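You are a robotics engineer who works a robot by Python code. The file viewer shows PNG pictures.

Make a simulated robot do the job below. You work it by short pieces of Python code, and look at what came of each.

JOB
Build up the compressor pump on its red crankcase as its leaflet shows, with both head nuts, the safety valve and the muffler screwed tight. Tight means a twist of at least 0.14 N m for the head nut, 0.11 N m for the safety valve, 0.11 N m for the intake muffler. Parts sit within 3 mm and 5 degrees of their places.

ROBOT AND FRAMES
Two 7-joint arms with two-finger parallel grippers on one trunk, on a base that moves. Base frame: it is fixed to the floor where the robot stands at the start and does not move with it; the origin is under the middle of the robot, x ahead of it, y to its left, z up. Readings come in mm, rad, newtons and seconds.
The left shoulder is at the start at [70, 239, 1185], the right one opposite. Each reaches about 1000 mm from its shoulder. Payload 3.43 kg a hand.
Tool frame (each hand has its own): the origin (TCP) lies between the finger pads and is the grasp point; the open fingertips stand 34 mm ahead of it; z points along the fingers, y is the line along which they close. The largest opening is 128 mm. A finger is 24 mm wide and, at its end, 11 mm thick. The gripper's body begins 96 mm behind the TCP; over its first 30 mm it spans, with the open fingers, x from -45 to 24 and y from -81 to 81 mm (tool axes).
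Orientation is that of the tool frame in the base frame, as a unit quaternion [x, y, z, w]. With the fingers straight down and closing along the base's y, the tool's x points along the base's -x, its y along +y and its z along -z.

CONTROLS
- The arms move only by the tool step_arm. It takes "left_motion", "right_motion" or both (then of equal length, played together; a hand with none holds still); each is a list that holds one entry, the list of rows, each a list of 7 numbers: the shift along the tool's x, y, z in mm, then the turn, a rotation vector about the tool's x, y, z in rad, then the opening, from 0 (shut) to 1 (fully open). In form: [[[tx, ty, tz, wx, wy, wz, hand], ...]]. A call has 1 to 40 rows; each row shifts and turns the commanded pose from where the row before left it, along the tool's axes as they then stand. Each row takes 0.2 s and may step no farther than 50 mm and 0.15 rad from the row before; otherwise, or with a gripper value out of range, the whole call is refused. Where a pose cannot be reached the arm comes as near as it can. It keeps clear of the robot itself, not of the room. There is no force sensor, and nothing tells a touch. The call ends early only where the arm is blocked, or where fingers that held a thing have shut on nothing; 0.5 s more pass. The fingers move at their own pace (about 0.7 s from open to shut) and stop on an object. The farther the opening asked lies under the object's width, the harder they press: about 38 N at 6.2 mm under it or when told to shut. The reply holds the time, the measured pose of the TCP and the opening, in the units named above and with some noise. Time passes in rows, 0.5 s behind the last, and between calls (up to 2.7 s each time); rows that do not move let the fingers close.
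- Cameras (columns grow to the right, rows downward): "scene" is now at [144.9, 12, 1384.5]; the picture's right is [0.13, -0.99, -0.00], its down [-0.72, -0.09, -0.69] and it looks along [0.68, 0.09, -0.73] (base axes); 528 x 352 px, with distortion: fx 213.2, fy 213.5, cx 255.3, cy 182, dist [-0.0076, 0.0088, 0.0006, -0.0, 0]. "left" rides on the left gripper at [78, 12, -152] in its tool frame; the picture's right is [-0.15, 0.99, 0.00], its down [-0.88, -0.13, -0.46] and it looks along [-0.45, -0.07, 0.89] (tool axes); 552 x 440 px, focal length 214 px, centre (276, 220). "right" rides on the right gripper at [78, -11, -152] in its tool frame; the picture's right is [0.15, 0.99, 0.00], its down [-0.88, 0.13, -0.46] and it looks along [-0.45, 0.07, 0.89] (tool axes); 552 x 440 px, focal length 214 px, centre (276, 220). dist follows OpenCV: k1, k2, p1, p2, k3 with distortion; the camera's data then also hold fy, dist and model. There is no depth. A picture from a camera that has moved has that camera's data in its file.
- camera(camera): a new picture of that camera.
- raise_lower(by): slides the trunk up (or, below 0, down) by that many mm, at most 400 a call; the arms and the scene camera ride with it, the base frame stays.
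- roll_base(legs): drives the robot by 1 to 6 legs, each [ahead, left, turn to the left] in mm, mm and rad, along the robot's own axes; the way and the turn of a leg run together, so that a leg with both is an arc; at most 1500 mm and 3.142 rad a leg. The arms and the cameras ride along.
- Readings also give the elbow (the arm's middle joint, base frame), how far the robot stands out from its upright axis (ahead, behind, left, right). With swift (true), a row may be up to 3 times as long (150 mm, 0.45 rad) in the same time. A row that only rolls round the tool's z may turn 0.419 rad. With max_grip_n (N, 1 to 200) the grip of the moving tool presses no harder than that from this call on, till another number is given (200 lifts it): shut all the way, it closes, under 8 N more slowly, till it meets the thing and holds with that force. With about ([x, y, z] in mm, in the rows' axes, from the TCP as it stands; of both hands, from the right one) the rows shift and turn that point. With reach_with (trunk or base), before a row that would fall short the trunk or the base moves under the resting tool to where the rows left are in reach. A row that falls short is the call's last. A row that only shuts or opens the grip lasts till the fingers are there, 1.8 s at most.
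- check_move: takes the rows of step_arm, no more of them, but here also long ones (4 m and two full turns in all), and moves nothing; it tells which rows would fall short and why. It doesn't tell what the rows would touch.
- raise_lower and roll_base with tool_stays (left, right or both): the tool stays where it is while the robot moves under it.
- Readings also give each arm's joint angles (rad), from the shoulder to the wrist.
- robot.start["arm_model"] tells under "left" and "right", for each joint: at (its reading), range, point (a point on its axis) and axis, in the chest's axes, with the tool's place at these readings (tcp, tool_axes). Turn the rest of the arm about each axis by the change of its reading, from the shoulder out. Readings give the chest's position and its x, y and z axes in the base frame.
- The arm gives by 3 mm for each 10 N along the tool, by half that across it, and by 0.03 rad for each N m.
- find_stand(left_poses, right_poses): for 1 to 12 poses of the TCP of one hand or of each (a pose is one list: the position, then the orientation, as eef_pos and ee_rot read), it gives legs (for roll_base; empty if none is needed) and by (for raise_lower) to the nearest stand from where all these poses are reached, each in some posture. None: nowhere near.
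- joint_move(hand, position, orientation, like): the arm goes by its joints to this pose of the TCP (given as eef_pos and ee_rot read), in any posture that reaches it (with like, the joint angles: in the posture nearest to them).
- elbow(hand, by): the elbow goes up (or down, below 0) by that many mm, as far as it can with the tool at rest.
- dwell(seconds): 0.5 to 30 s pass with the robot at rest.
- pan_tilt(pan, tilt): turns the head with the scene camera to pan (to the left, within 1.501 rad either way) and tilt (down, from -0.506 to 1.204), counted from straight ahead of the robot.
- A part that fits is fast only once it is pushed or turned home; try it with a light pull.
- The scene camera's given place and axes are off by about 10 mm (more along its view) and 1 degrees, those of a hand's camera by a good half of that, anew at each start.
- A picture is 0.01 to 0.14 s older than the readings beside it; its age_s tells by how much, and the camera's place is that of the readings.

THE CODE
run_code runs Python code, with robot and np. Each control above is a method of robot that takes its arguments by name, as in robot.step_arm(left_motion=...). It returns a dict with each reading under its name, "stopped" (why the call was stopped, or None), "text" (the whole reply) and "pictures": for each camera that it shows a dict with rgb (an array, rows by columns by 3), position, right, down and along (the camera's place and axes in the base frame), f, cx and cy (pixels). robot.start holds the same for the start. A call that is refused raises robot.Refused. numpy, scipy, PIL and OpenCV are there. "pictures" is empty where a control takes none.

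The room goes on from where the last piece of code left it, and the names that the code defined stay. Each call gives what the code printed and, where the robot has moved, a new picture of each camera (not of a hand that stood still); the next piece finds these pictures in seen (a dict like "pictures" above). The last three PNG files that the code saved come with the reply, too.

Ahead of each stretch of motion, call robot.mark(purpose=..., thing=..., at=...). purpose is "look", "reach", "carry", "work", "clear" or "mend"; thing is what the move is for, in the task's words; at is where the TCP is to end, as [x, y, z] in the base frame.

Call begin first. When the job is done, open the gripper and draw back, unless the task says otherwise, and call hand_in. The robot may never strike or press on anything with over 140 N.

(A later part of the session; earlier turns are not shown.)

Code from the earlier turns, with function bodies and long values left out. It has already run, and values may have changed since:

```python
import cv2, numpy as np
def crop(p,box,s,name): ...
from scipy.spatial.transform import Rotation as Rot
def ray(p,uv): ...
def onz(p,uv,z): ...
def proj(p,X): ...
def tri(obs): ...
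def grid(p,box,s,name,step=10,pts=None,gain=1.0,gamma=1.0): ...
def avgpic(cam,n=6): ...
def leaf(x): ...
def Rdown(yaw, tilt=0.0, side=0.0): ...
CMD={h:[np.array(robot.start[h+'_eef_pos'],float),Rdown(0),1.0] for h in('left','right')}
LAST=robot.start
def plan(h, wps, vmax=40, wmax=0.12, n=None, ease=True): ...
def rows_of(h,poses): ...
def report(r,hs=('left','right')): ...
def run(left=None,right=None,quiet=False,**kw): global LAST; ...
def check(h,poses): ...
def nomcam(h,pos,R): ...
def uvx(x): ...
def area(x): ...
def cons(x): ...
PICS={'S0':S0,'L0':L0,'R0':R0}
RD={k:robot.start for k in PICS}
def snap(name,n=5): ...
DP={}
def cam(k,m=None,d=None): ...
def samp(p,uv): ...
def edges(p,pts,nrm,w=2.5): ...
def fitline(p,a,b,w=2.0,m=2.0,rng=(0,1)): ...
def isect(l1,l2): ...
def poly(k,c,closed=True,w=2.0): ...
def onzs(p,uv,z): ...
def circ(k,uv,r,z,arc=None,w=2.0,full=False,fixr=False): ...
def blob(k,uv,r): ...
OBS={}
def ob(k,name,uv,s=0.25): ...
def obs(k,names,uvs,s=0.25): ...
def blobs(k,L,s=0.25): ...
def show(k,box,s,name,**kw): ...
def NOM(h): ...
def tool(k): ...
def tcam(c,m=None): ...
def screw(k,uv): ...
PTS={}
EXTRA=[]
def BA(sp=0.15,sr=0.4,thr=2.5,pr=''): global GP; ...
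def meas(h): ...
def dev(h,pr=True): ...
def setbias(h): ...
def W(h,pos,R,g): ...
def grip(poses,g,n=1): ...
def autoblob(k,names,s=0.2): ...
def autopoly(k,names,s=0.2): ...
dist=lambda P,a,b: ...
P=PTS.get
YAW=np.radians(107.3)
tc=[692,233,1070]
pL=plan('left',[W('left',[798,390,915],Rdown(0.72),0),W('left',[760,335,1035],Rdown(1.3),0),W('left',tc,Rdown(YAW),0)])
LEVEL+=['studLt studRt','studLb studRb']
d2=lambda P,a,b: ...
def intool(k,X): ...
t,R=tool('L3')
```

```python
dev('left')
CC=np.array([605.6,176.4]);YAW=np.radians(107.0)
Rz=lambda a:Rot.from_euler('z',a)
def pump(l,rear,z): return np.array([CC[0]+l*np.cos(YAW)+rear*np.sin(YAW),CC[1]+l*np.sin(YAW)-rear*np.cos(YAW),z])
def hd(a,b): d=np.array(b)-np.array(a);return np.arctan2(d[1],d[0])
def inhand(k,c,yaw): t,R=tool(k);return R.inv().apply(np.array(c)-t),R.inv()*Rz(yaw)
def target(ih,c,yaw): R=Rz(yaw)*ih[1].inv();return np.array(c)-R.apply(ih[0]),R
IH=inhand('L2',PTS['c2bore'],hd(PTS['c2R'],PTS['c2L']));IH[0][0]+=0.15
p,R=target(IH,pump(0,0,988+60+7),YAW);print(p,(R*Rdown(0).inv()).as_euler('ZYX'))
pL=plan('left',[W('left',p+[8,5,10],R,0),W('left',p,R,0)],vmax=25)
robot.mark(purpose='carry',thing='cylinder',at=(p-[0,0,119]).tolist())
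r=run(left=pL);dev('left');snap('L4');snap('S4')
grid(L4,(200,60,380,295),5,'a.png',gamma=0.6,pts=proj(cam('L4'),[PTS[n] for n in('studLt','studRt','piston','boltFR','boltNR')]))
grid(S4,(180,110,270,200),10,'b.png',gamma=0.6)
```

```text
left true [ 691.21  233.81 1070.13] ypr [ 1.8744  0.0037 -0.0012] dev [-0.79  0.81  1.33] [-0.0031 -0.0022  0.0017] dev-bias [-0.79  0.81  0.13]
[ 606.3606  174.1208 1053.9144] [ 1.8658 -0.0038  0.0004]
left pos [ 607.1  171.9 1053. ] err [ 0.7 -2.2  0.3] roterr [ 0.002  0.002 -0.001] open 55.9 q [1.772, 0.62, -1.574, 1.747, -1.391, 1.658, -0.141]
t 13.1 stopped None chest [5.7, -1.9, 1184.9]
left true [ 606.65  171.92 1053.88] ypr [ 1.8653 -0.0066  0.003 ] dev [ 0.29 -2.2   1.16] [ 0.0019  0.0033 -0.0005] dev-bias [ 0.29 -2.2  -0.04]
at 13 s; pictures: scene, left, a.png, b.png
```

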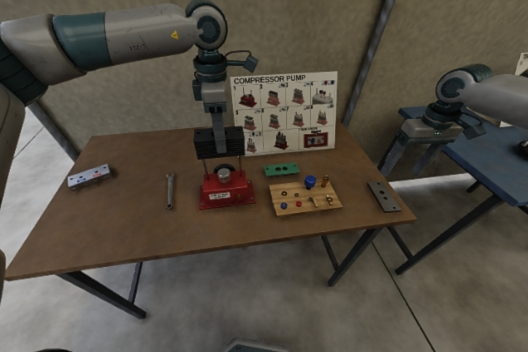

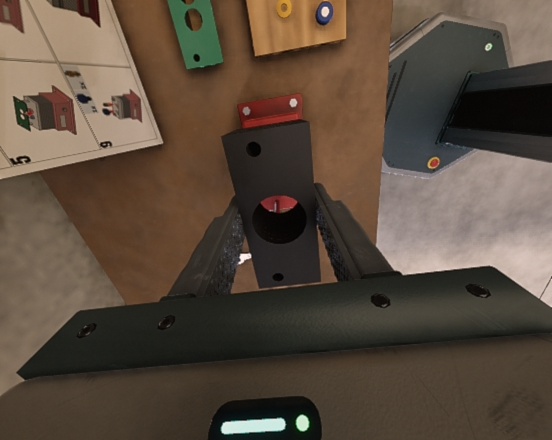

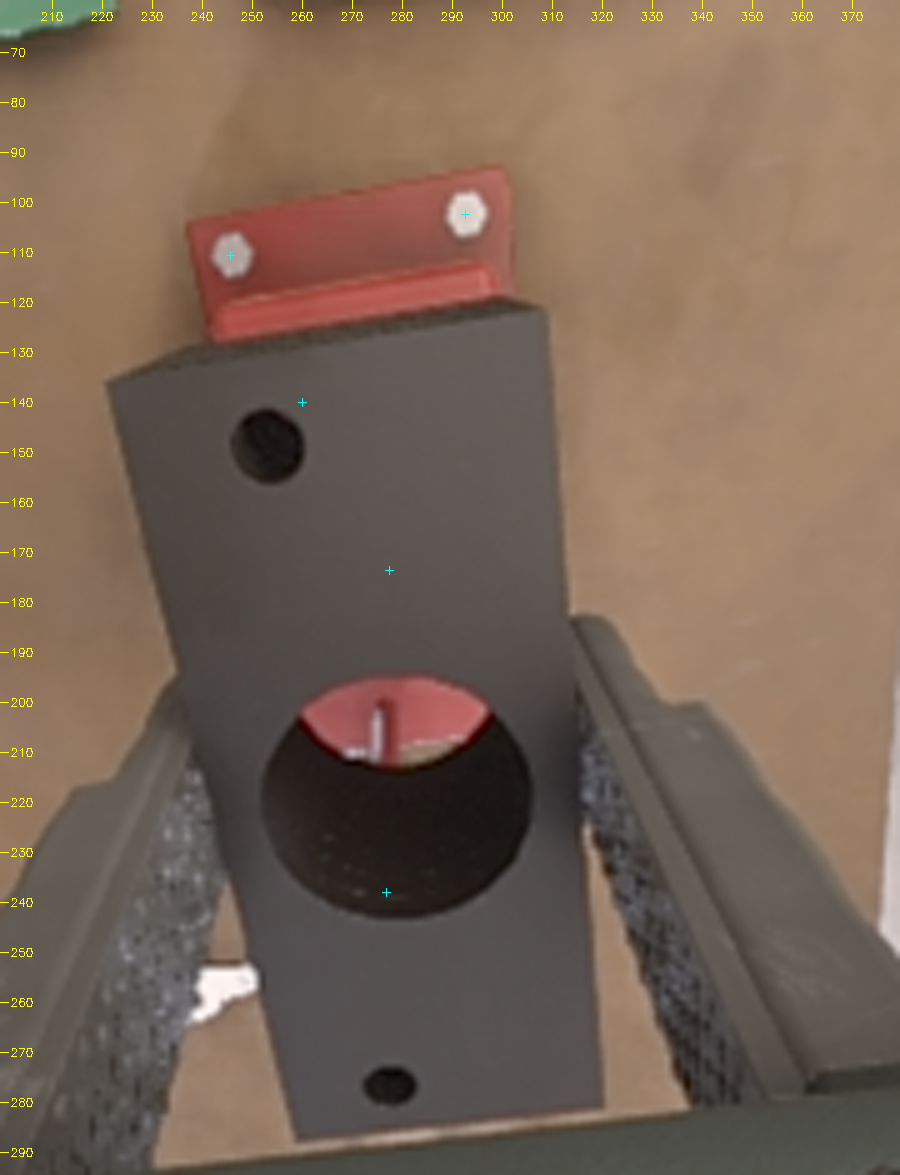

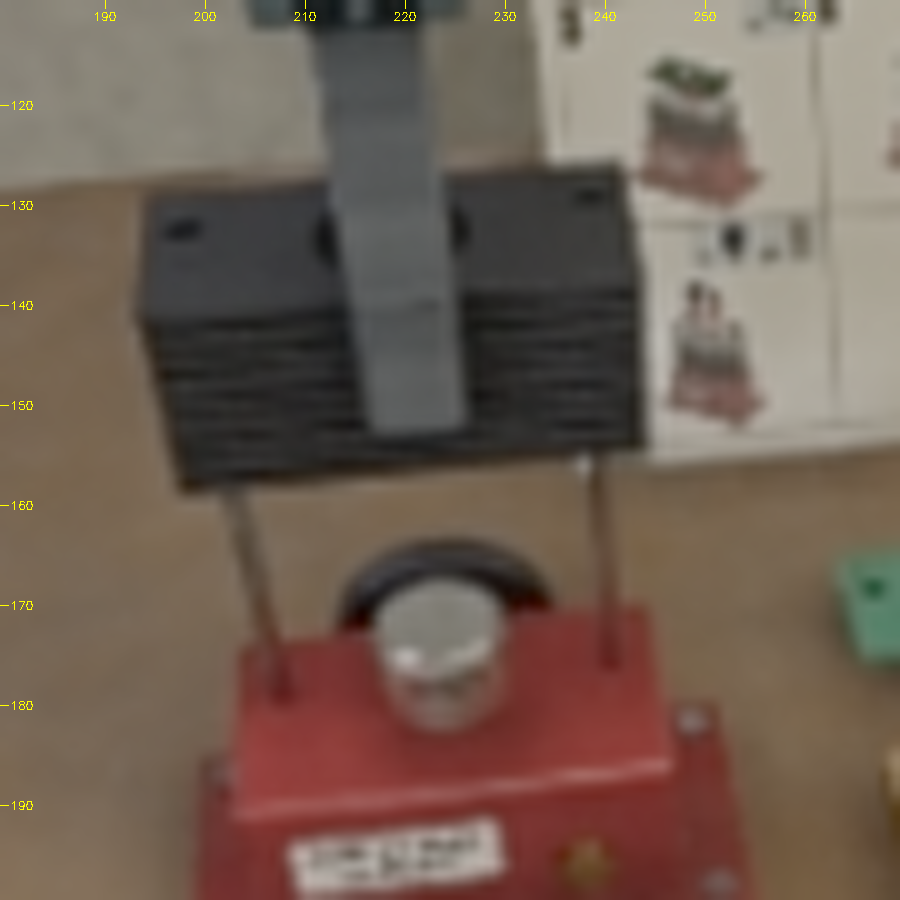

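```python
def W2(h,pos,R,g):
    d,dR=dev(h,False);return (np.array(pos,float)-d,dR.inv()*R,g)
def objnow(h,ih,dz=0):
    t,R=meas(h);Ro=R*ih[1];c=t+R.apply(ih[0])+Ro.apply([0,0,dz]);return c,Ro
def topump(c): d=np.array(c)[:2]-CC;return np.array([d@[np.cos(YAW),np.sin(YAW)],d@[np.sin(YAW),-np.cos(YAW)],c[2]])
def where(h,ih,dz=0):
    c,Ro=objnow(h,ih,dz);print('part (left,rear,z)',topump(c).round(2),'ypr',(Rz(-YAW)*Ro).as_euler('ZYX').round(4),'dev',dev(h,False)[0].round(2),dev(h,False)[1].as_rotvec().round(4))
p,R=target(IH,pump(0,0,988+60+2.5),YAW)
r=run(left=plan('left',[W2('left',p,R,0)],n=2),quiet=True);where('left',IH,-60);print(r['chest position'],r['chest axes'])
```

```text
part (left,rear,z) [  1.16  -1.14 990.09] ypr [-0.0007 -0.002   0.004 ] dev [-0.88 -1.47  0.75] [ 0.0027  0.0077 -0.0011]
[5.5, -1.8, 1184.9] [[1.0, 0.0, -0.0051], [0.0, 1.0, 0.0003], [0.0051, -0.0003, 1.0]]
at 14 s; pictures: scene, left
```

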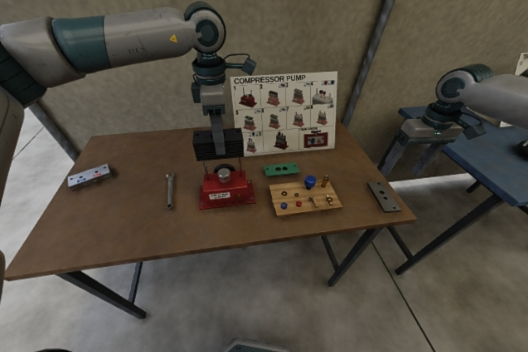

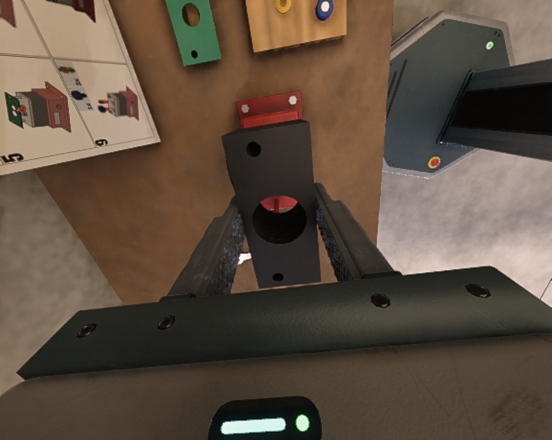

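```python
snap('L5');where('left',IH,-60);report(LAST,['left'])
for k in('L4','L5'):
    autoblob(k,dict(gL=4.7,gbig=11,boltFR=6.2,boltNR=6.2))
    u=proj(cam(k),PTS['lBL']);a=proj(cam(k),PTS['lBL']*.7+PTS['lBR']*.3);b=proj(cam(k),PTS['lBL']*.7+PTS['lTL']*.3)
    obs(k,'lBL',poly(k,[a,u,b],False),0.25);print(OBS[(k,'lBL')][0]-u)
BA(pr='tabNR studLt studRt piston boltNR boltFR');print(DP['L3'],DP['L4'],DP['L5'])
```

```text
part (left,rear,z) [  1.16  -1.14 990.09] ypr [-0.0007 -0.002   0.004 ] dev [-0.88 -1.47  0.75] [ 0.0027  0.0077 -0.0011]
left pos [ 605.1  176.8 1048.3] err [-1.   0.5  0.1] roterr [ 0.004  0.005 -0.002] open 55.9 q [1.765, 0.628, -1.576, 1.756, -1.398, 1.653, -0.141]
t 14.1 stopped None chest [5.5, -1.8, 1184.9]
L4 gL [ 0.4  -0.32]; L4 gbig [ 0.79 -0.01]; L4 boltFR [ 0.45 -0.16]; L4 boltNR [0.29 0.01]; 
[ 0.6701 -0.3112]
L5 gL [ 0.57 -0.67]; L5 gbig [ 0.84 -0.5 ]; L5 boltFR [ 0.49 -0.45]; L5 boltNR [ 0.33 -0.39]; 
[ 0.6435 -0.6476]
chi2 126 dof 313
S [  2.06   3.88   5.57  -3.55 -10.19 -17.91] [1.1  1.62 0.57 1.89 1.14 0.75]
L [-1.58  3.61  9.61  7.24 -2.33 -0.91] [0.13 0.26 0.49 0.76 0.57 0.6 ]
R [-3.8   4.67 -2.43  8.19  8.2   1.25] [0.17 0.26 0.5  0.93 0.64 0.63]
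GP [  11.72    0.69   33.64   23.22   29.16   53.12 -105.08]
off: []
tabNR [ 601.8 -451.5  798.5] [0.38 0.43 1.06]
studLt [598.6 230.5 988.3] [0.25 0.24 0.66]
studRt [629.9 127.1 988.3] [0.24 0.23 0.67]
piston [605.6 176.2 910.5] [0.23 0.22 0.75]
boltNR [594.2  85.6 812.2] [0.26 0.26 0.85]
boltFR [666.7 108.1 812.2] [0.28 0.26 0.86]
[ 0.1574 -0.1425 -0.0978  0.5649  0.362   0.2652] [-0.0552 -0.0047 -0.0304  0.049  -0.1532 -0.1034] [-0.0991  0.1412  0.0495 -0.4072 -0.1994 -0.2611]
at 14 s; pictures: none, as the robot has not moved
```

```python
CC=np.array([605.6,176.3])
def nudge(h,ih,dz,goal,zs,gain=0.85,g=None):
    c,_=objnow(h,ih,dz);d=(np.array(goal)[:2]-c[:2])*gain;g=CMD[h][2] if g is None else g
    return [(CMD[h][0]+np.r_[d,z-c[2]],CMD[h][1],g) for z in zs]
r=run(left=nudge('left',IH,-60,pump(0,0,0),[989.5,988,985.5,982]),quiet=True);where('left',IH,-60)
```

```text
part (left,rear,z) [  0.34   0.16 982.13] ypr [ 0.0007 -0.0023  0.003 ] dev [-0.66 -1.26  0.88] [0.0032 0.0068 0.0002]
at 15 s; pictures: scene, left
```

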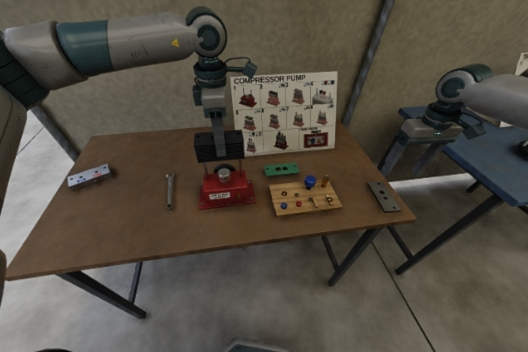

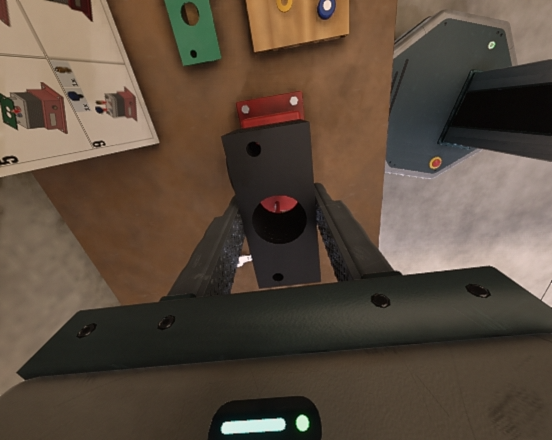

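```python
r=run(left=nudge('left',IH,-60,pump(0,0,0),[975,964,951,938,926,916,908,900,892,885,880,877],gain=0.5),quiet=True);where('left',IH,-60)
snap('L6');snap('S6')
grid(L6,(200,60,380,295),5,'a.png',gamma=0.6,pts=proj(cam('L6'),[PTS[n] for n in('studLt','studRt','piston','boltFR','boltNR')]))
grid(S6,(180,120,270,210),10,'b.png',gamma=0.6)
```

```text
part (left,rear,z) [  0.79  -0.42 878.35] ypr [ 0.0004  0.0044 -0.0019] dev [-1.71 -0.53  2.24] [-0.0017  0.0002 -0.    ]
at 18 s; pictures: scene, left, a.png, b.png
```

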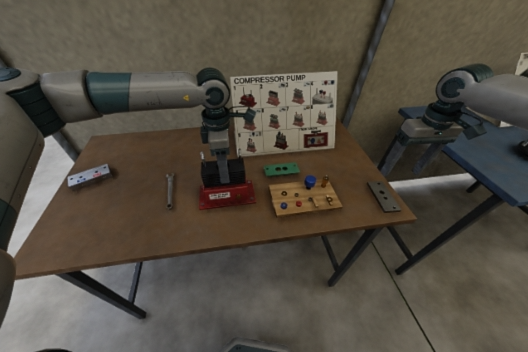

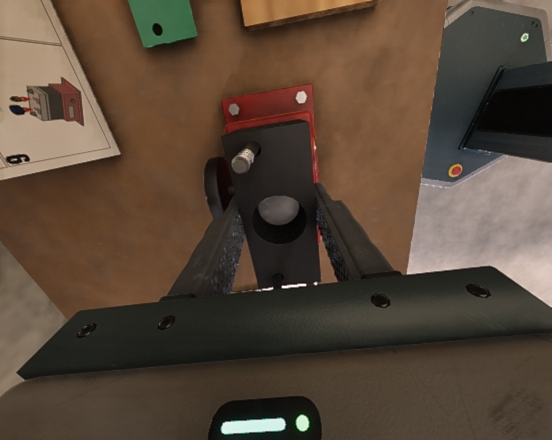

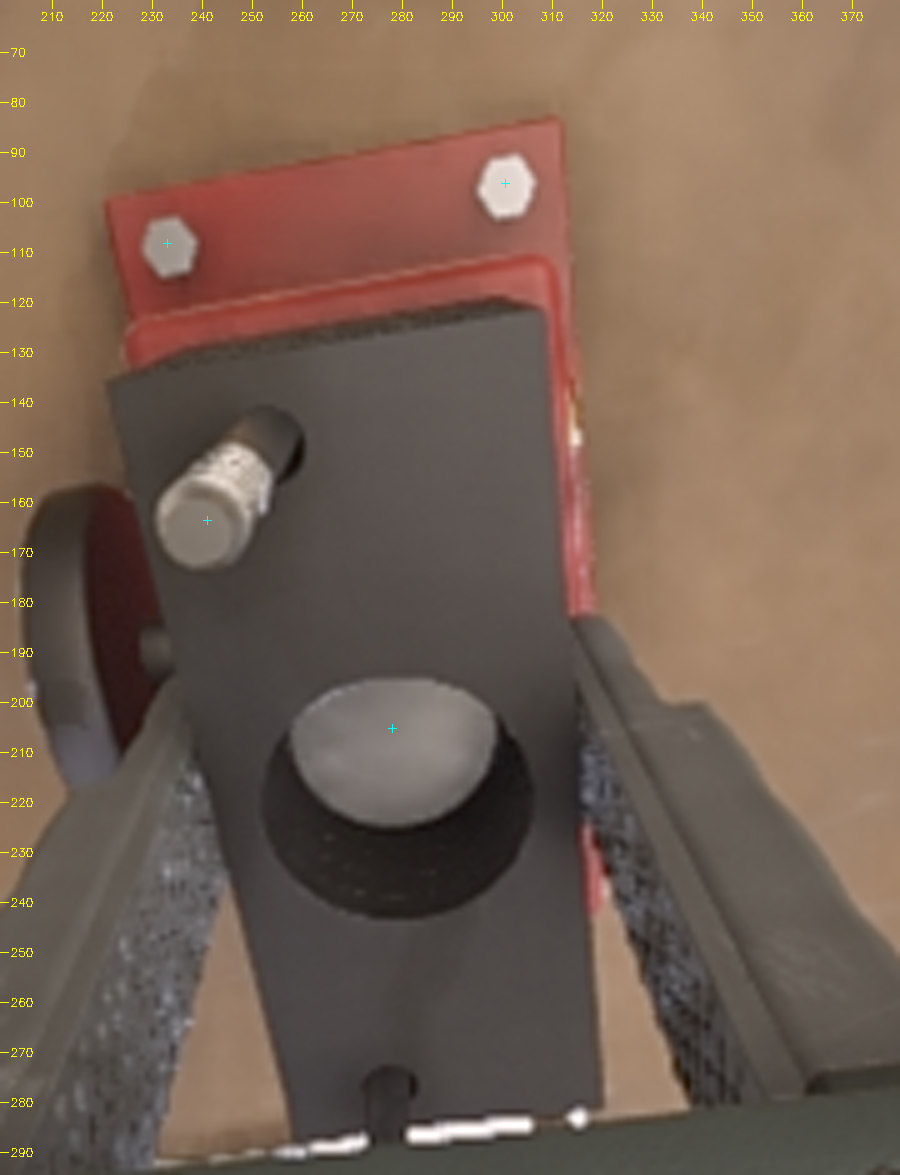

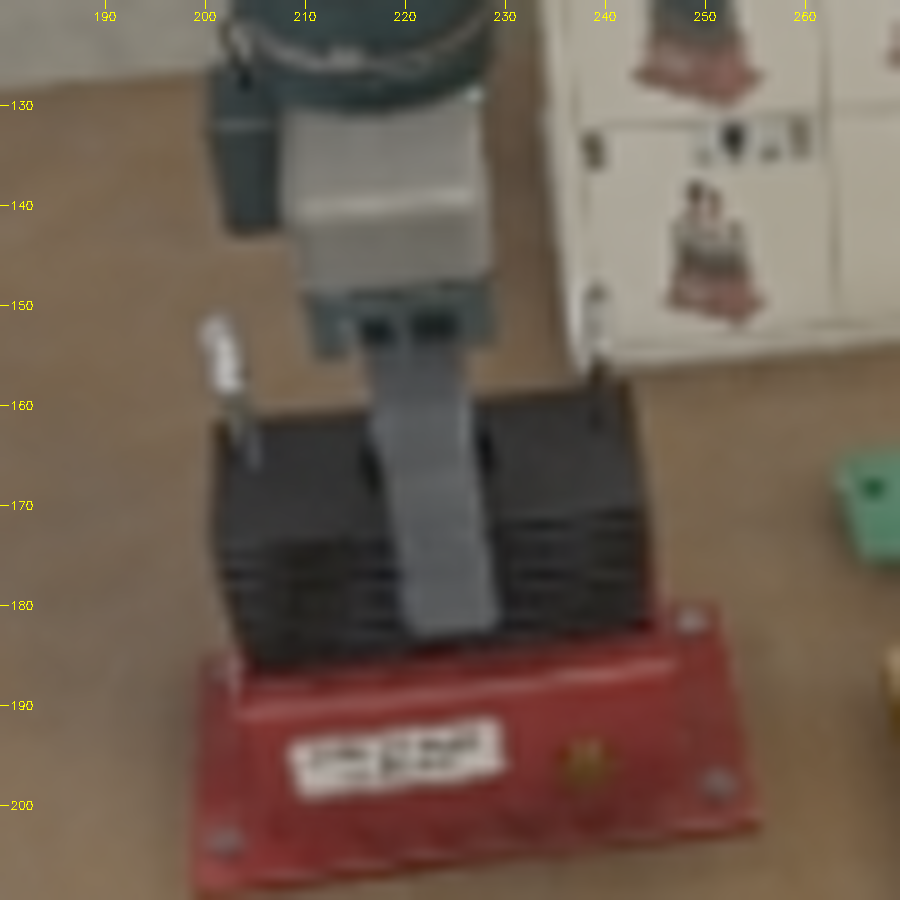

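```python
def rel(h,ds,g=None): return [(CMD[h][0]+np.array(d,float),CMD[h][1],CMD[h][2] if g is None else g) for d in ds]
robot.mark(purpose='work',thing='cylinder',at=(CMD['left'][0]-[0,0,2]).tolist())
r=run(left=rel('left',[(0.3,-0.3,-2),(0.4,-0.4,-4)]),quiet=True);where('left',IH,-60)
snap('L7');t,R=tool('L7')
o=circ('L7',(279.6,220.5),20.5,t[2]+1,full=True);print(o[0]-OBS[('L2','c2bore')][0],intool('L7',o[1]),o[2])
```

```text
part (left,rear,z) [ -1.78   0.68 875.15] ypr [-0.0027  0.0019 -0.0024] dev [-0.3  -2.41  3.04] [ 0.0008  0.0004 -0.0031]
[-0.0643 -0.0907] [-2.4677 -0.0405 -0.9953] 20.557066764638215
at 19 s; pictures: scene
```

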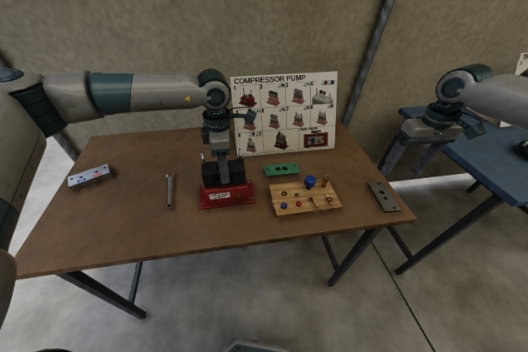

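```python
def lbl(k):
    u=proj(cam(k),PTS['lBL']);a=proj(cam(k),PTS['lBL']*.75+PTS['lBR']*.25);b=proj(cam(k),PTS['lBL']*.75+PTS['lTL']*.25)
    obs(k,'lBL',poly(k,[a,u,b],False),0.25);print('lBL',OBS[(k,'lBL')][0]-u)
for k in('L6','L7'):
    autoblob(k,dict(gL=4.7,boltFR=6.2,boltNR=6.2));lbl(k)
    o=circ(k,proj(cam(k),PTS['studRt']),3.1,988.3,full=True);print(o)
report(LAST,['left']);print(RD['L6']['left_eef_pos'],tool('L6')[0],tool('L7')[0])
grid(L7,(200,60,380,295),5,'a.png',gamma=0.6,pts=proj(cam('L7'),[PTS[n] for n in('studLt','studRt','piston','boltFR','boltNR')]))
```

```text
L6 gL [0.74 1.27]; L6 boltFR [0.41 0.8 ]; L6 boltNR [0.31 0.71]; 
lBL [0.906  0.4807]
(array([239.5778, 164.4291]), array([630.4592, 127.5693, 988.3   ]), np.float64(3.801930928156885), np.float64(0.09792548440892501))
L7 gL [-0.66 -1.36]; L7 boltFR [-0.71 -1.  ]; L7 boltNR [-0.78 -0.94]; 
lBL [-0.3873 -1.4332]
(array([240.661 , 169.7841]), array([631.0567, 126.4754, 988.3   ]), np.float64(3.7363369986732957), np.float64(0.10722019772474178))
left pos [605.6 173.4 935.1] err [-2.1 -1.6  4.1] roterr [ 0.     0.001 -0.002] open 55.9 q [1.607, 0.635, -1.656, 1.789, -1.56, 1.501, -0.126]
t 19.1 stopped None chest [5.8, 0.3, 1184.3]
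[605.4, 175.1, 935.5] [605.5479 174.867  937.2721] [607.3604 172.5802 934.0674]
at 19 s; pictures: a.png
```

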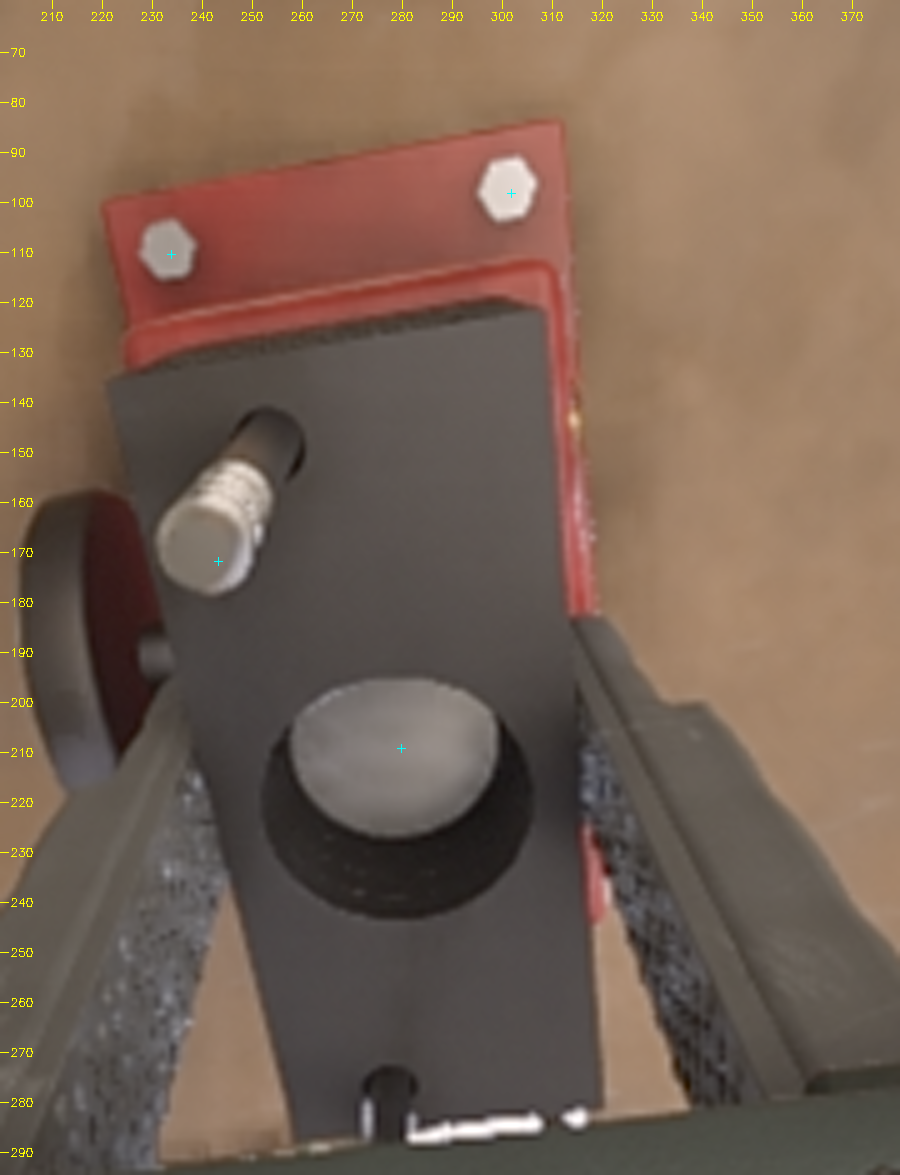

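```python
HN={'L':'left','R':'right'}
def rdpose(k): h=HN[k[0]];return np.array(RD[k][h+'_eef_pos']),Rot.from_quat(RD[k][h+'_ee_rot'])
def fk(h,r):
    m=robot.start['arm_model'][h];q=np.array(r[h+'_joint angles'])-m['at'];p=np.array(m['tcp']);R=Rot.from_matrix(np.array(m['tool_axes']).T)
    for i in range(6,-1,-1):
        S=Rot.from_rotvec(np.array(m['axis'][i])*q[i]);o=np.array(m['point'][i]);p=o+S.apply(p-o);R=S*R
    C=Rot.from_matrix(np.array(r['chest axes']).T);return C.apply(p)+r['chest position'],C*R
for k in PICS:
    if k[0]=='S' or 'cmd' not in PICS[k]: continue
    c=PICS[k]['cmd'][HN[k[0]]]
    print(k,*[np.r_[t-c[0],1000*(R*c[1].inv()).as_rotvec()].round(1) for t,R in(tool(k),rdpose(k),fk(HN[k[0]],RD[k]))])
```

```text
R1 [-2.2 -0.7  2.2  0.5  3.4 -3.5] [-1.9 -1.   0.8  0.8  2.8 -1.2] [-7.1  1.   5.7 -0.  -1.   0.3]
L1 [1.  0.3 1.1 0.7 3.4 2.5] [ 0.5 -0.3  0.   2.5  5.1 -0.1] [-3.7  0.5  4.7  1.7  0.6  1.8]
L2 [-1.3 -1.4  2.1  3.4  0.7 -4.6] [-1.8  0.7  0.8  1.3  1.5 -3.8] [-4.3 -0.6  3.   2.7 -3.6 -5.3]
R2 [-1.5 -0.1  1.4  4.6 -0.7 -1.9] [-1.1 -1.4  0.8  4.2 -1.5 -1.6] [-5.6 -1.3  2.3  3.2 -4.  -0.5]
L3 [-0.8  0.8  1.3 -3.1 -2.2  1.7] [-0.9  0.2  1.1 -4.  -2.   1.9] [-5.2 -0.8  4.  -3.4 -6.   3. ]
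L4 [ 0.3 -2.2  1.2  1.9  3.3 -0.5] [ 0.7 -2.2  0.3  1.7  2.1 -1.2] [-4.4 -3.5  3.   1.8  0.1  0.7]
L5 [-0.9 -1.5  0.8  2.7  7.7 -1.1] [-1.   0.5  0.1  3.6  5.4 -1.6] [-5.4 -2.8  2.6  3.8  3.   0.2]
L6 [-1.7 -0.5  2.2 -1.7  0.2 -0. ] [-1.9 -0.3  0.5 -4.  -1.5 -1.6] [-5.4 -1.7  3.7 -2.1 -4.4  1.9]
L7 [-0.3 -2.4  3.   0.8  0.4 -3.1] [-2.1 -1.6  4.1  0.   0.5 -1.6] [-5.2 -1.1  5.  -0.4 -1.3 -3.1]
at 19 s; pictures: none, as the robot has not moved
```

```python
def rawtool(p,h):
    U,_,Vt=np.linalg.svd(np.stack([p['right'],p['down'],p['along']],1));t,A=NOM(h);R=U@Vt@A.T;return p['position']-R@t,Rot.from_matrix(R)
FKD={'left':{},'right':{}}
def fuse(h,p,r):
    a=rawtool(p,h);b=np.array(r[h+'_eef_pos']),Rot.from_quat(r[h+'_ee_rot']);c=fk(h,r)
    t=(a[0]+b[0])/2;R=Rot.from_rotvec((b[1]*a[1].inv()).as_rotvec()/2)*a[1]
    d=np.r_[c[0]-t,(c[1]*R.inv()).as_rotvec()];FKD[h][r['time']]=d
    allv=list(FKD['left'].values())+list(FKD['right'].values())+list(FKD[h].values())*3
    e=(d-np.mean(allv,0))*0.3
    return t+e[:3],Rot.from_rotvec(e[3:])*R
def refuse(k):
    p=PICS[k];h=HN[k[0]];p.setdefault('raw',{a:p[a] for a in('position','right','down','along')});cam(k)
    t,R=fuse(h,p['raw'],RD[k]);t0,A0=NOM(h);A=R.as_matrix()@A0;p.update(position=t+R.apply(t0),right=A[:,0],down=A[:,1],along=A[:,2],A=A)
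for it in range(2):
    for k in PICS:
        if k[0]!='S': refuse(k)
for h in FKD: print(h,(np.array(list(FKD[h].values()))*[1,1,1,1e3,1e3,1e3]).round(1))
def snap(name,n=5):
    c={'S':'scene','L':'left','R':'right'}[name[0]]
    PICS[name]=avgpic(c,n);RD[name]=LAST;PICS[name]['cmd']={h:list(CMD[h]) for h in CMD};globals()[name]=PICS[name];DP.pop(name,None)
    if c!='scene': refuse(name)
def meas(h): return fuse(h,robot.camera(camera=h)['pictures'][h],LAST)
def tool(k):
    q=cam(k);c=tcam(k[0]);ax=lambda p:np.stack([p['right'],p['down'],p['along']],1);R=ax(q)@ax(c).T;return q['position']-R@c['position'],Rot.from_matrix(R)
for k,uv in(('L6',(239.4,164.6)),('L7',(239.8,169.5))):
    o=circ(k,uv,3.1,988.3,full=True,w=0.8);print(o);ob(k,'studRt',o[0],0.4)
    o=circ(k,proj(cam(k),PTS['piston']),18,910.5,arc=[(0,180)],full=True);print(o);ob(k,'piston',o[0],0.3)
DP.clear()
BA.__defaults__=(0.42,0.7,2.5,'')
BA(pr='tabNR studLt studRt studRb piston boltNR boltFR c2L c2R c2bore vA vB vC vD')
print(d2(P,'c2L','c2R'),np.degrees(hd(P('studRt'),P('studLt'))))
for k in('L2','L3','L4','L5','L6','L7','R2'):
    t,R=tool(k);c=PICS[k]['cmd'][HN[k[0]]];print(k,t.round(2),(t-c[0]).round(2),(1000*(R*c[1].inv()).as_rotvec()).round(1),DP[k].round(1))
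show('L7',(220,135,280,190),16,'a.png')
```

```text
left [[-5.8 -0.5  1.4  1.3 -4.2  0.4]
 [-4.5  0.5  4.2  0.2 -3.6  0.6]
 [-2.8 -0.2  1.5  0.3 -4.7 -1.1]
 [-4.4 -1.3  2.8  0.1 -3.9  1.2]
 [-4.9 -1.3  2.2  0.  -2.6  1.5]
 [-4.5 -2.3  2.2  0.7 -3.5  1.5]
 [-3.6 -1.2  2.4  0.7 -3.8  2.8]
 [-4.   0.9  1.5 -0.8 -1.7 -0.7]]
right [[-6.6 -1.5  2.5  2.2 -3.9  1.5]
 [-5.   1.9  4.2 -0.7 -4.1  2.6]
 [-4.3 -0.6  1.2 -1.2 -2.9  1.2]]
(array([239.5536, 164.4424]), array([630.4526, 127.3592, 988.3   ]), np.float64(3.760708810154887), np.float64(0.08629220073579025))
(array([278.093 , 206.5814]), array([605.5776, 177.0942, 910.5   ]), np.float64(17.69407859428427), np.float64(0.05831318529545371))
(array([240.0225, 169.3807]), array([630.6446, 127.3346, 988.3   ]), np.float64(3.863022841763308), np.float64(0.16285323599929158))
(array([278.3648, 208.6988]), array([606.0367, 176.8773, 910.5   ]), np.float64(17.725581279896378), np.float64(0.05460362737134794))
chi2 111 dof 337
S [  1.52   4.01   5.58  -4.48  -9.9  -17.53] [1.2  1.77 0.77 2.08 1.29 0.94]
L [-1.42  3.52 10.24  6.8  -3.31 -0.81] [0.15 0.28 0.63 0.94 0.76 0.73]
R [-3.81  4.71 -1.88  9.17  7.82  1.78] [0.19 0.29 0.65 1.18 0.84 0.76]
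GP [  11.69    0.52   33.65   22.86   29.23   53.25 -104.42]
off: [('L0', 'piston', [-0.4, 0.7])]
tabNR [ 602.1 -452.4  796.4] [0.51 0.58 1.22]
studLt [598.8 230.8 988.1] [0.28 0.33 0.75]
studRt [630.3 127.4 988.2] [0.24 0.29 0.74]
studRb [630.3 127.4 875.5] [0.25 0.3  1.18]
piston [605.9 176.5 910.9] [0.24 0.29 0.82]
boltNR [594.3  86.  811.2] [0.27 0.29 0.95]
boltFR [666.8 108.5 811.2] [0.28 0.29 0.95]
c2L [851.9 423.  859. ] [0.52 0.44 0.81]
c2R [766.  357.4 859. ] [0.49 0.42 0.83]
c2bore [803.5 397.4 859. ] [0.51 0.43 0.82]
vA [ 621.  -404.1  808.4] [0.46 0.47 0.91]
vB [ 608.4 -349.4  808.4] [0.44 0.44 0.91]
vC [ 735.1 -320.4  808.4] [0.54 0.46 0.91]
vD [ 747.8 -374.8  808.4] [0.58 0.48 0.91]
108.06220121693575 106.92477905798353
L2 [801.24 395.81 858.38] [-1.02 -0.12  1.48] [ 2.5  0.7 -4.7] [ 0.1  0.2 -0.2 -0.1  0.1 -0. ]
L3 [ 691.07  233.4  1070.08] [-0.93  0.4   1.28] [-3.8 -1.8  1.7] [0.  0.1 0.1 0.1 0.4 0.4]
L4 [ 606.74  171.87 1053.48] [ 0.38 -2.25  0.77] [ 1.8  2.9 -0.4] [-0.   0.1  0.  -0.1  0.  -0.2]
L5 [ 605.11  175.19 1048.69] [-0.96 -1.13  0.44] [ 3.1  6.5 -1. ] [ 0.  -0.1 -0.1  0.2  0.1 -0.1]
L6 [605.87 174.46 936.65] [-1.39 -0.94  1.62] [-3.2 -1.4 -0.5] [-0.  -0.1 -0.4  0.6 -0.6 -0.1]
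L7 [606.44 173.52 934.2 ] [-1.22 -1.47  3.17] [ 0.4  0.8 -2.4] [ 0.1 -0.   0.2 -0.3  0.  -0.6]
R2 [ 676.67 -362.99  950.48] [-1.33 -0.99  0.48] [ 3.7 -0.7 -1.7] [-0.1 -0.3  0.1  0.3 -0.1 -0.2]
at 19 s; pictures: a.png
```

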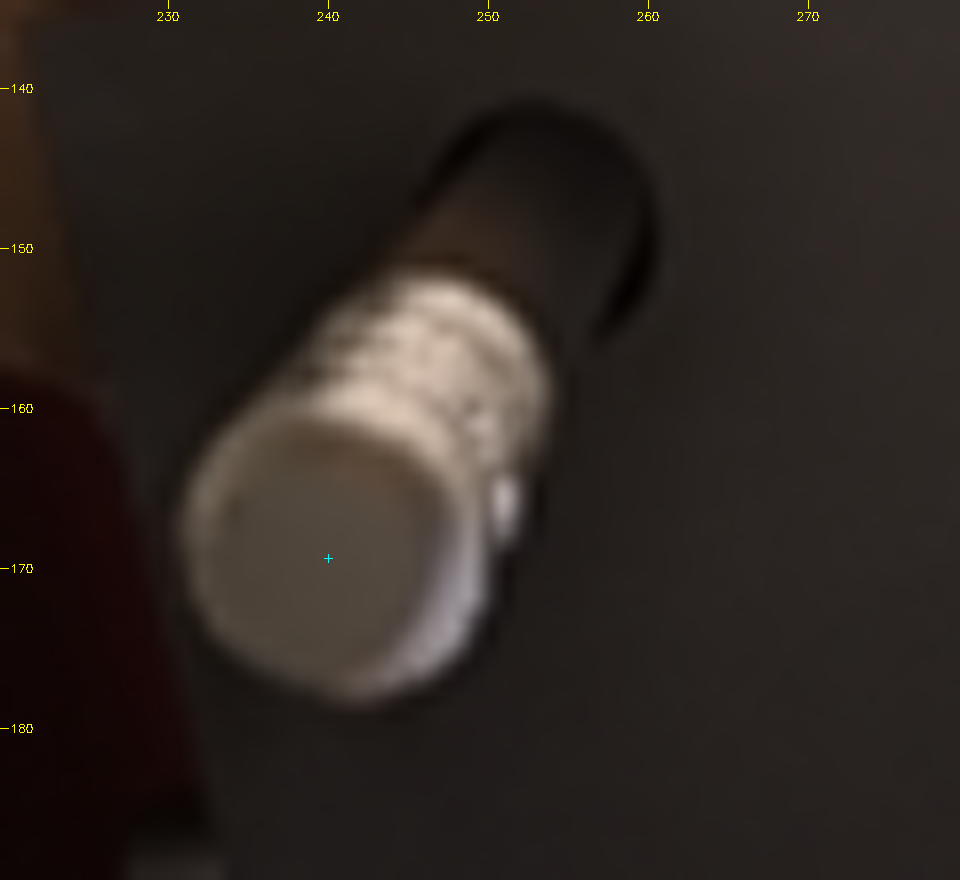

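```python
CC=np.array([605.9,176.5]);YAW=np.radians(106.95)
IH=inhand('L2',PTS['c2bore'],hd(PTS['c2R'],PTS['c2L']))
r=run(left=rel('left',[(0,0.3,-2),(0,0.5,-4)]),quiet=True);where('left',IH,-60)
snap('L8');t,R=tool('L8');print(t)
print(circ('L8',(279.6,220.5),20.5,t[2]+1)-OBS[('L2','c2bore')][0],circ('L8',(240,169.5),3.8,988.3,w=1.2))
```

```text
part (left,rear,z) [ -0.14   0.42 874.39] ypr [-0.0007  0.0006 -0.0012] dev [-0.66 -1.65  6.78] [ 0.0014  0.0011 -0.0017]
[606.9984 173.8392 933.8051]
[-0.0485 -0.09  ] [240.2133 167.8286]
at 20 s; pictures: scene
```

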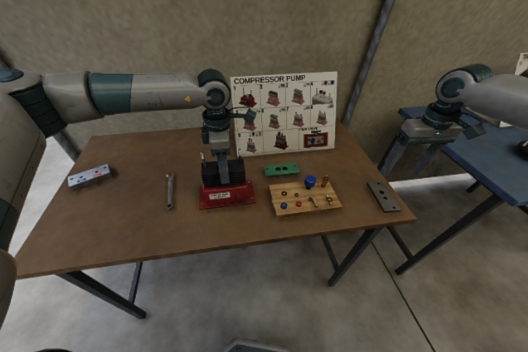

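```python
BIAS={h:(np.array([-1,-0.8,1.0]),Rot.identity()) for h in CMD}
hc=np.mean([PTS[n] for n in('hFL','hFR','hNL','hNR')],0);hy=hd(P('hR'),P('hL'));print(hc,hy)
vc=np.mean([PTS[n] for n in('vA','vB','vC','vD')],0);vy=hd(P('vR'),P('vL'));print(vc,vy)
def chain(h,first,wps,**kw):
    s=CMD[h];CMD[h]=list(first[-1]);o=plan(h,wps,**kw);CMD[h]=s;return list(first)+o
p0,R0_,_=CMD['left']
pL=chain('left',[(p0+[0,0,5],R0_,0),(p0+[0,0,5],R0_,0.6)],[(p0+[0,0,110],R0_,0.6),(p0+[-10,120,135],Rdown(YAW+0.1),0.62),W('left',[hc[0],hc[1],950],Rdown(hy),0.66)])
tc=[vc[0],vc[1],834.4]
pr=plan('right',[W('right',[vc[0],vc[1],850],Rdown(vy),0.6),W('right',tc,Rdown(vy),0.6)],vmax=15)
check('left',pL);check('right',pr)
robot.mark(purpose='clear',thing='cylinder',at=[hc[0],hc[1],950])
run(left=pL[:-len(pr)],quiet=True) if False else None
pr=[tuple(CMD['right'])]*(len(pL)-len(pr))+pr
r=run(left=pL,right=pr);dev('right');snap('R3');snap('L9');snap('S9')
grid(R3,(200,80,360,280),5,'a.png',gamma=0.8,pts=proj(cam('R3'),[PTS[n] for n in 'vA vB vC vD vL vR vbig vsmall'.split()]))
grid(S9,(180,130,270,215),10,'b.png',gamma=0.6)
```

```text
[603.675  690.9157 825.9041] 2.307899158400277
[ 678.0904 -362.1804  808.4116] 0.22372189109328247
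left 20 every row is in reach
right 9 every row is in reach
left pos [603.2 690.1 949.5] err [-1.5 -1.6  0.5] roterr [ 0.002 -0.001  0.002] open 82.6 q [1.614, 1.168, -1.639, 1.061, -1.541, 1.552, -0.939]
right pos [ 675.8 -362.3  833. ] err [-3.3 -0.9 -0.4] roterr [ 0.     0.    -0.005] open 76.0 q [1.442, 0.81, -1.665, 1.417, 1.508, -1.368, 0.398]
t 25.4 stopped None chest [4.5, 0.5, 1184.9]
right true [ 677.35 -362.42  834.04] ypr [0.2194 0.0003 0.0002] dev [-1.74 -1.04  0.64] [ 0.0001  0.0004 -0.0043] dev-bias [-0.74 -0.24 -0.36]
at 25 s; pictures: scene, right, left, a.png, b.png
```

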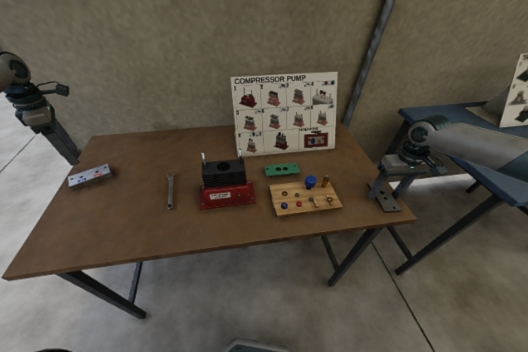

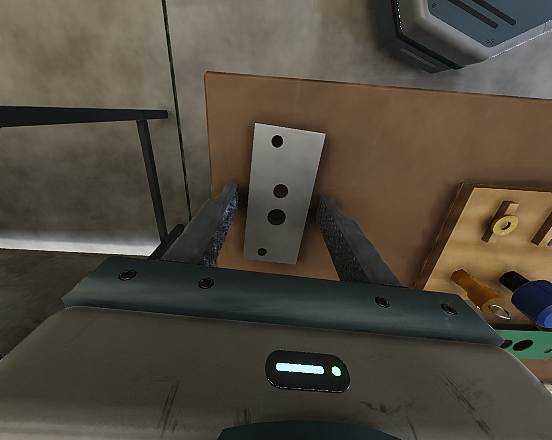

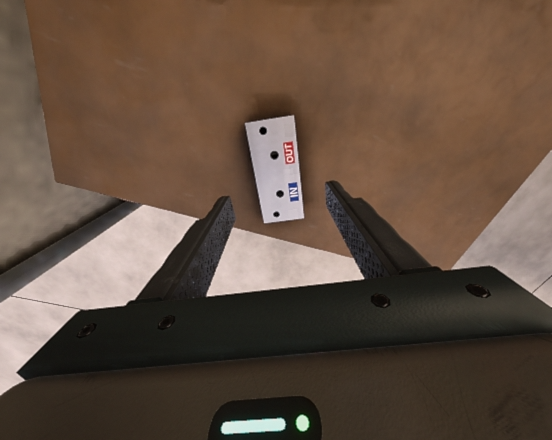

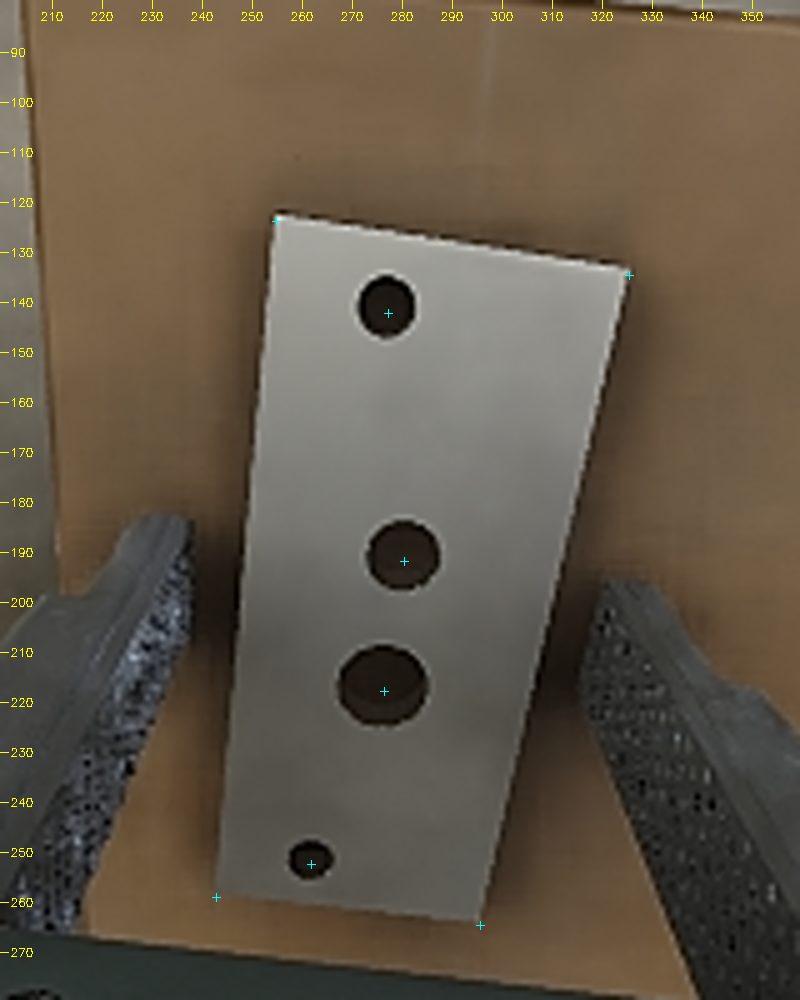

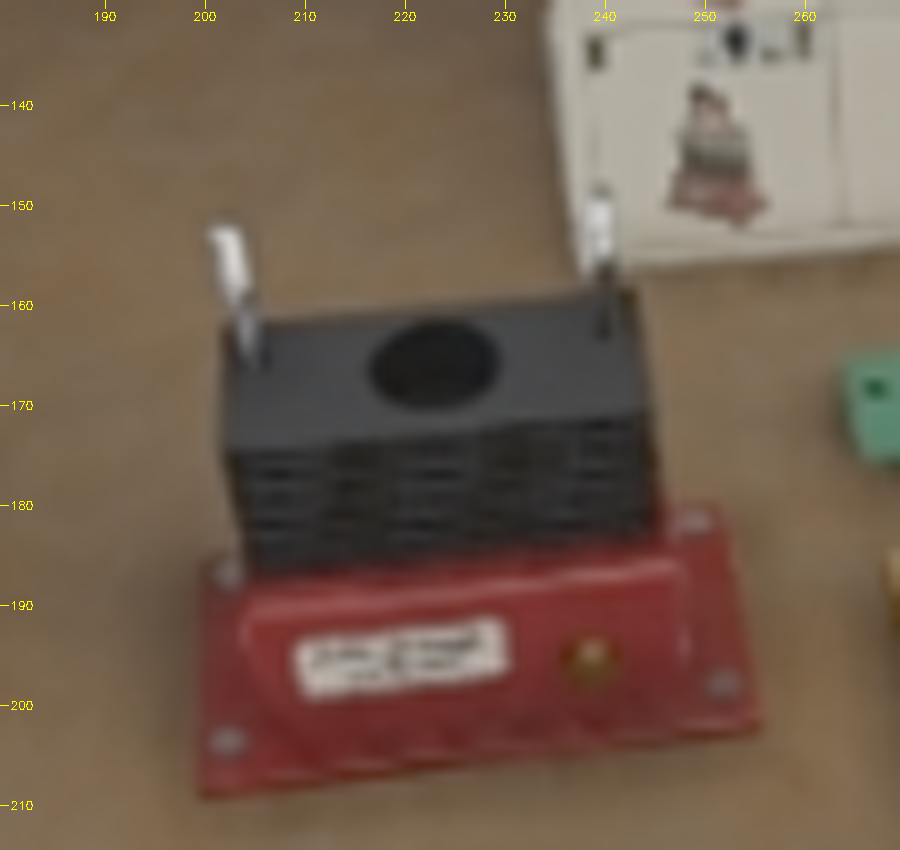

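```python
autopoly('R3','vA vB vC vD',0.2);autoblob('R3',dict(vL=4.7,vR=4.7,vbig=8.5,vsmall=6.7),0.15)
obs('R3','tabNR',poly('R3',[(211,180),(204,71.5),(340,82)],False),0.4)
autopoly('L9','hFL hFR hNR hNL',0.2);autoblob('L9',dict(hL=4.7,hR=4.7,hIn=5.5,hOut=5.5),0.15)
BA(pr='tabNR vA vB vC vD vL vR vbig vsmall hL hR hIn hOut piston')
for n,rr in(('vbig',8.5),('vsmall',6.7),('vL',4.7),('vR',4.7)): print(n,circ('R3',OBS[('R3',n)][0],rr,PTS[n][2],full=True)[2])
vc=np.mean([PTS[n] for n in('vA','vB','vC','vD')],0);vy=hd(P('vR'),P('vL'))
IH=inhand('R3',vc,vy);print(IH[0],[Rz(-vy).apply(P(n)-vc).round(2) for n in('vL','vR','vbig','vsmall')])
IH=(IH[0]*[1,0,1],Rdown(0).inv())
p,R=target(IH,pump(0,0,988+9+9),YAW)
p0,R0_,_=CMD['right']
robot.mark(purpose='reach',thing='valve plate',at=p0.tolist())
r=run(right=[(p0+[0,0,0.3],R0_,0)])
if 50<r['right_opening']<58:
    pr=plan('right',[(p0+[0,3,50],R0_,0),W('right',[650,-230,1000],Rdown(0.75),0),W('right',[615,50,1065],Rdown(1.65),0),W('right',p+[0,0,15],R,0),W('right',p,R,0)],vmax=36)
    c=check('right',pr)
    robot.mark(purpose='carry',thing='valve plate',at=(p-[0,0,62]).tolist())
    r=run(right=pr);where('right',IH);snap('R4')
    grid(R4,(200,80,360,280),5,'a.png',gamma=0.8,pts=proj(cam('R4'),[PTS[n] for n in('studLt','studRt','boltFR','boltNR')]))
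```

```text
R3 vA vB vC vD [[-0.41, -1.42], [-0.11, -1.42], [-0.24, -0.58], [-0.42, -0.8]]
R3 vL [-0.16 -0.79]; R3 vR [-0.39 -1.27]; R3 vbig [-0.24 -0.85]; R3 vsmall [-0.24 -1.02]; 
L9 hFL hFR hNR hNL [[0.56, -0.43], [0.51, -0.08], [0.04, -0.14], [-0.29, -0.37]]
L9 hL [-0.05 -0.36]; L9 hR [ 0.13 -0.35]; L9 hIn [ 0.17 -0.38]; L9 hOut [ 0.17 -0.4 ]; 
chi2 119 dof 371
S [  1.14   4.15   5.51  -4.53  -9.3  -17.37] [1.16 1.71 0.72 2.03 1.21 0.83]
L [-1.35  3.62 10.29  7.2  -3.7  -0.68] [0.14 0.27 0.62 0.91 0.7  0.65]
R [-3.81  4.84 -1.84  9.75  7.62  2.08] [0.19 0.28 0.64 1.12 0.82 0.71]
GP [  11.68    0.5    33.61   22.7    29.26   53.31 -104.35]
off: [('L0', 'piston', [-0.3, 0.7])]
tabNR [ 601.7 -452.6  796.4] [0.42 0.48 1.12]
vA [ 620.7 -404.4  808.3] [0.38 0.36 0.8 ]
vB [ 608.1 -349.6  808.3] [0.36 0.34 0.8 ]
vC [ 734.9 -320.6  808.3] [0.43 0.37 0.8 ]
vD [ 747.5 -375.2  808.3] [0.46 0.37 0.8 ]
vL [ 732.5 -359.3  808.3] [0.39 0.35 0.79]
vR [ 627.2 -383.3  808.3] [0.37 0.34 0.8 ]
vbig [ 690.5 -359.6  808.4] [0.39 0.34 0.8 ]
vsmall [ 665.1 -365.5  808.3] [0.37 0.34 0.8 ]
hL [574.2 736.8 825.6] [0.4  0.49 0.8 ]
hR [646.6 656.7 825.7] [0.34 0.44 0.81]
hIn [586.9 709.3 825.7] [0.38 0.49 0.81]
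hOut [620.6 672.1 825.7] [0.35 0.45 0.81]
piston [605.8 176.5 910.8] [0.23 0.28 0.8 ]
vbig 8.55293721216694
vsmall 6.543833957337661
vL 4.693611634347359
vR 4.642730761469754
[ 0.0873 -0.3545 25.6857] [array([54.03, -9.08, -0.01]), array([-54.  ,  -9.08,  -0.  ]), array([12.98, -0.08,  0.01]), array([-13.03,  -0.12,   0.  ])]
right pos [ 678.8 -364.1  834.3] err [-0.3 -2.7  0.6] roterr [-0.     0.002 -0.005] open 55.9 q [1.44, 0.812, -1.663, 1.415, 1.508, -1.37, 0.394]
t 26.3 stopped None chest [4.5, 0.3, 1184.9]
right 21 every row is in reach
right pos [ 603.9  177.2 1033. ] err [-3.  -0.2  2.3] roterr [ 0.001  0.004 -0.005] open 55.9 q [1.703, -0.147, -1.524, 1.169, 1.682, -1.642, -0.538]
t 31.5 stopped None chest [6.0, 3.6, 1184.4]
part (left,rear,z) [   1.45   -2.22 1006.76] ypr [-0.0052 -0.0025  0.0037] dev [-3.44 -0.1   1.76] [ 0.0013  0.0042 -0.0052]
at 32 s; pictures: scene, right, a.png
```

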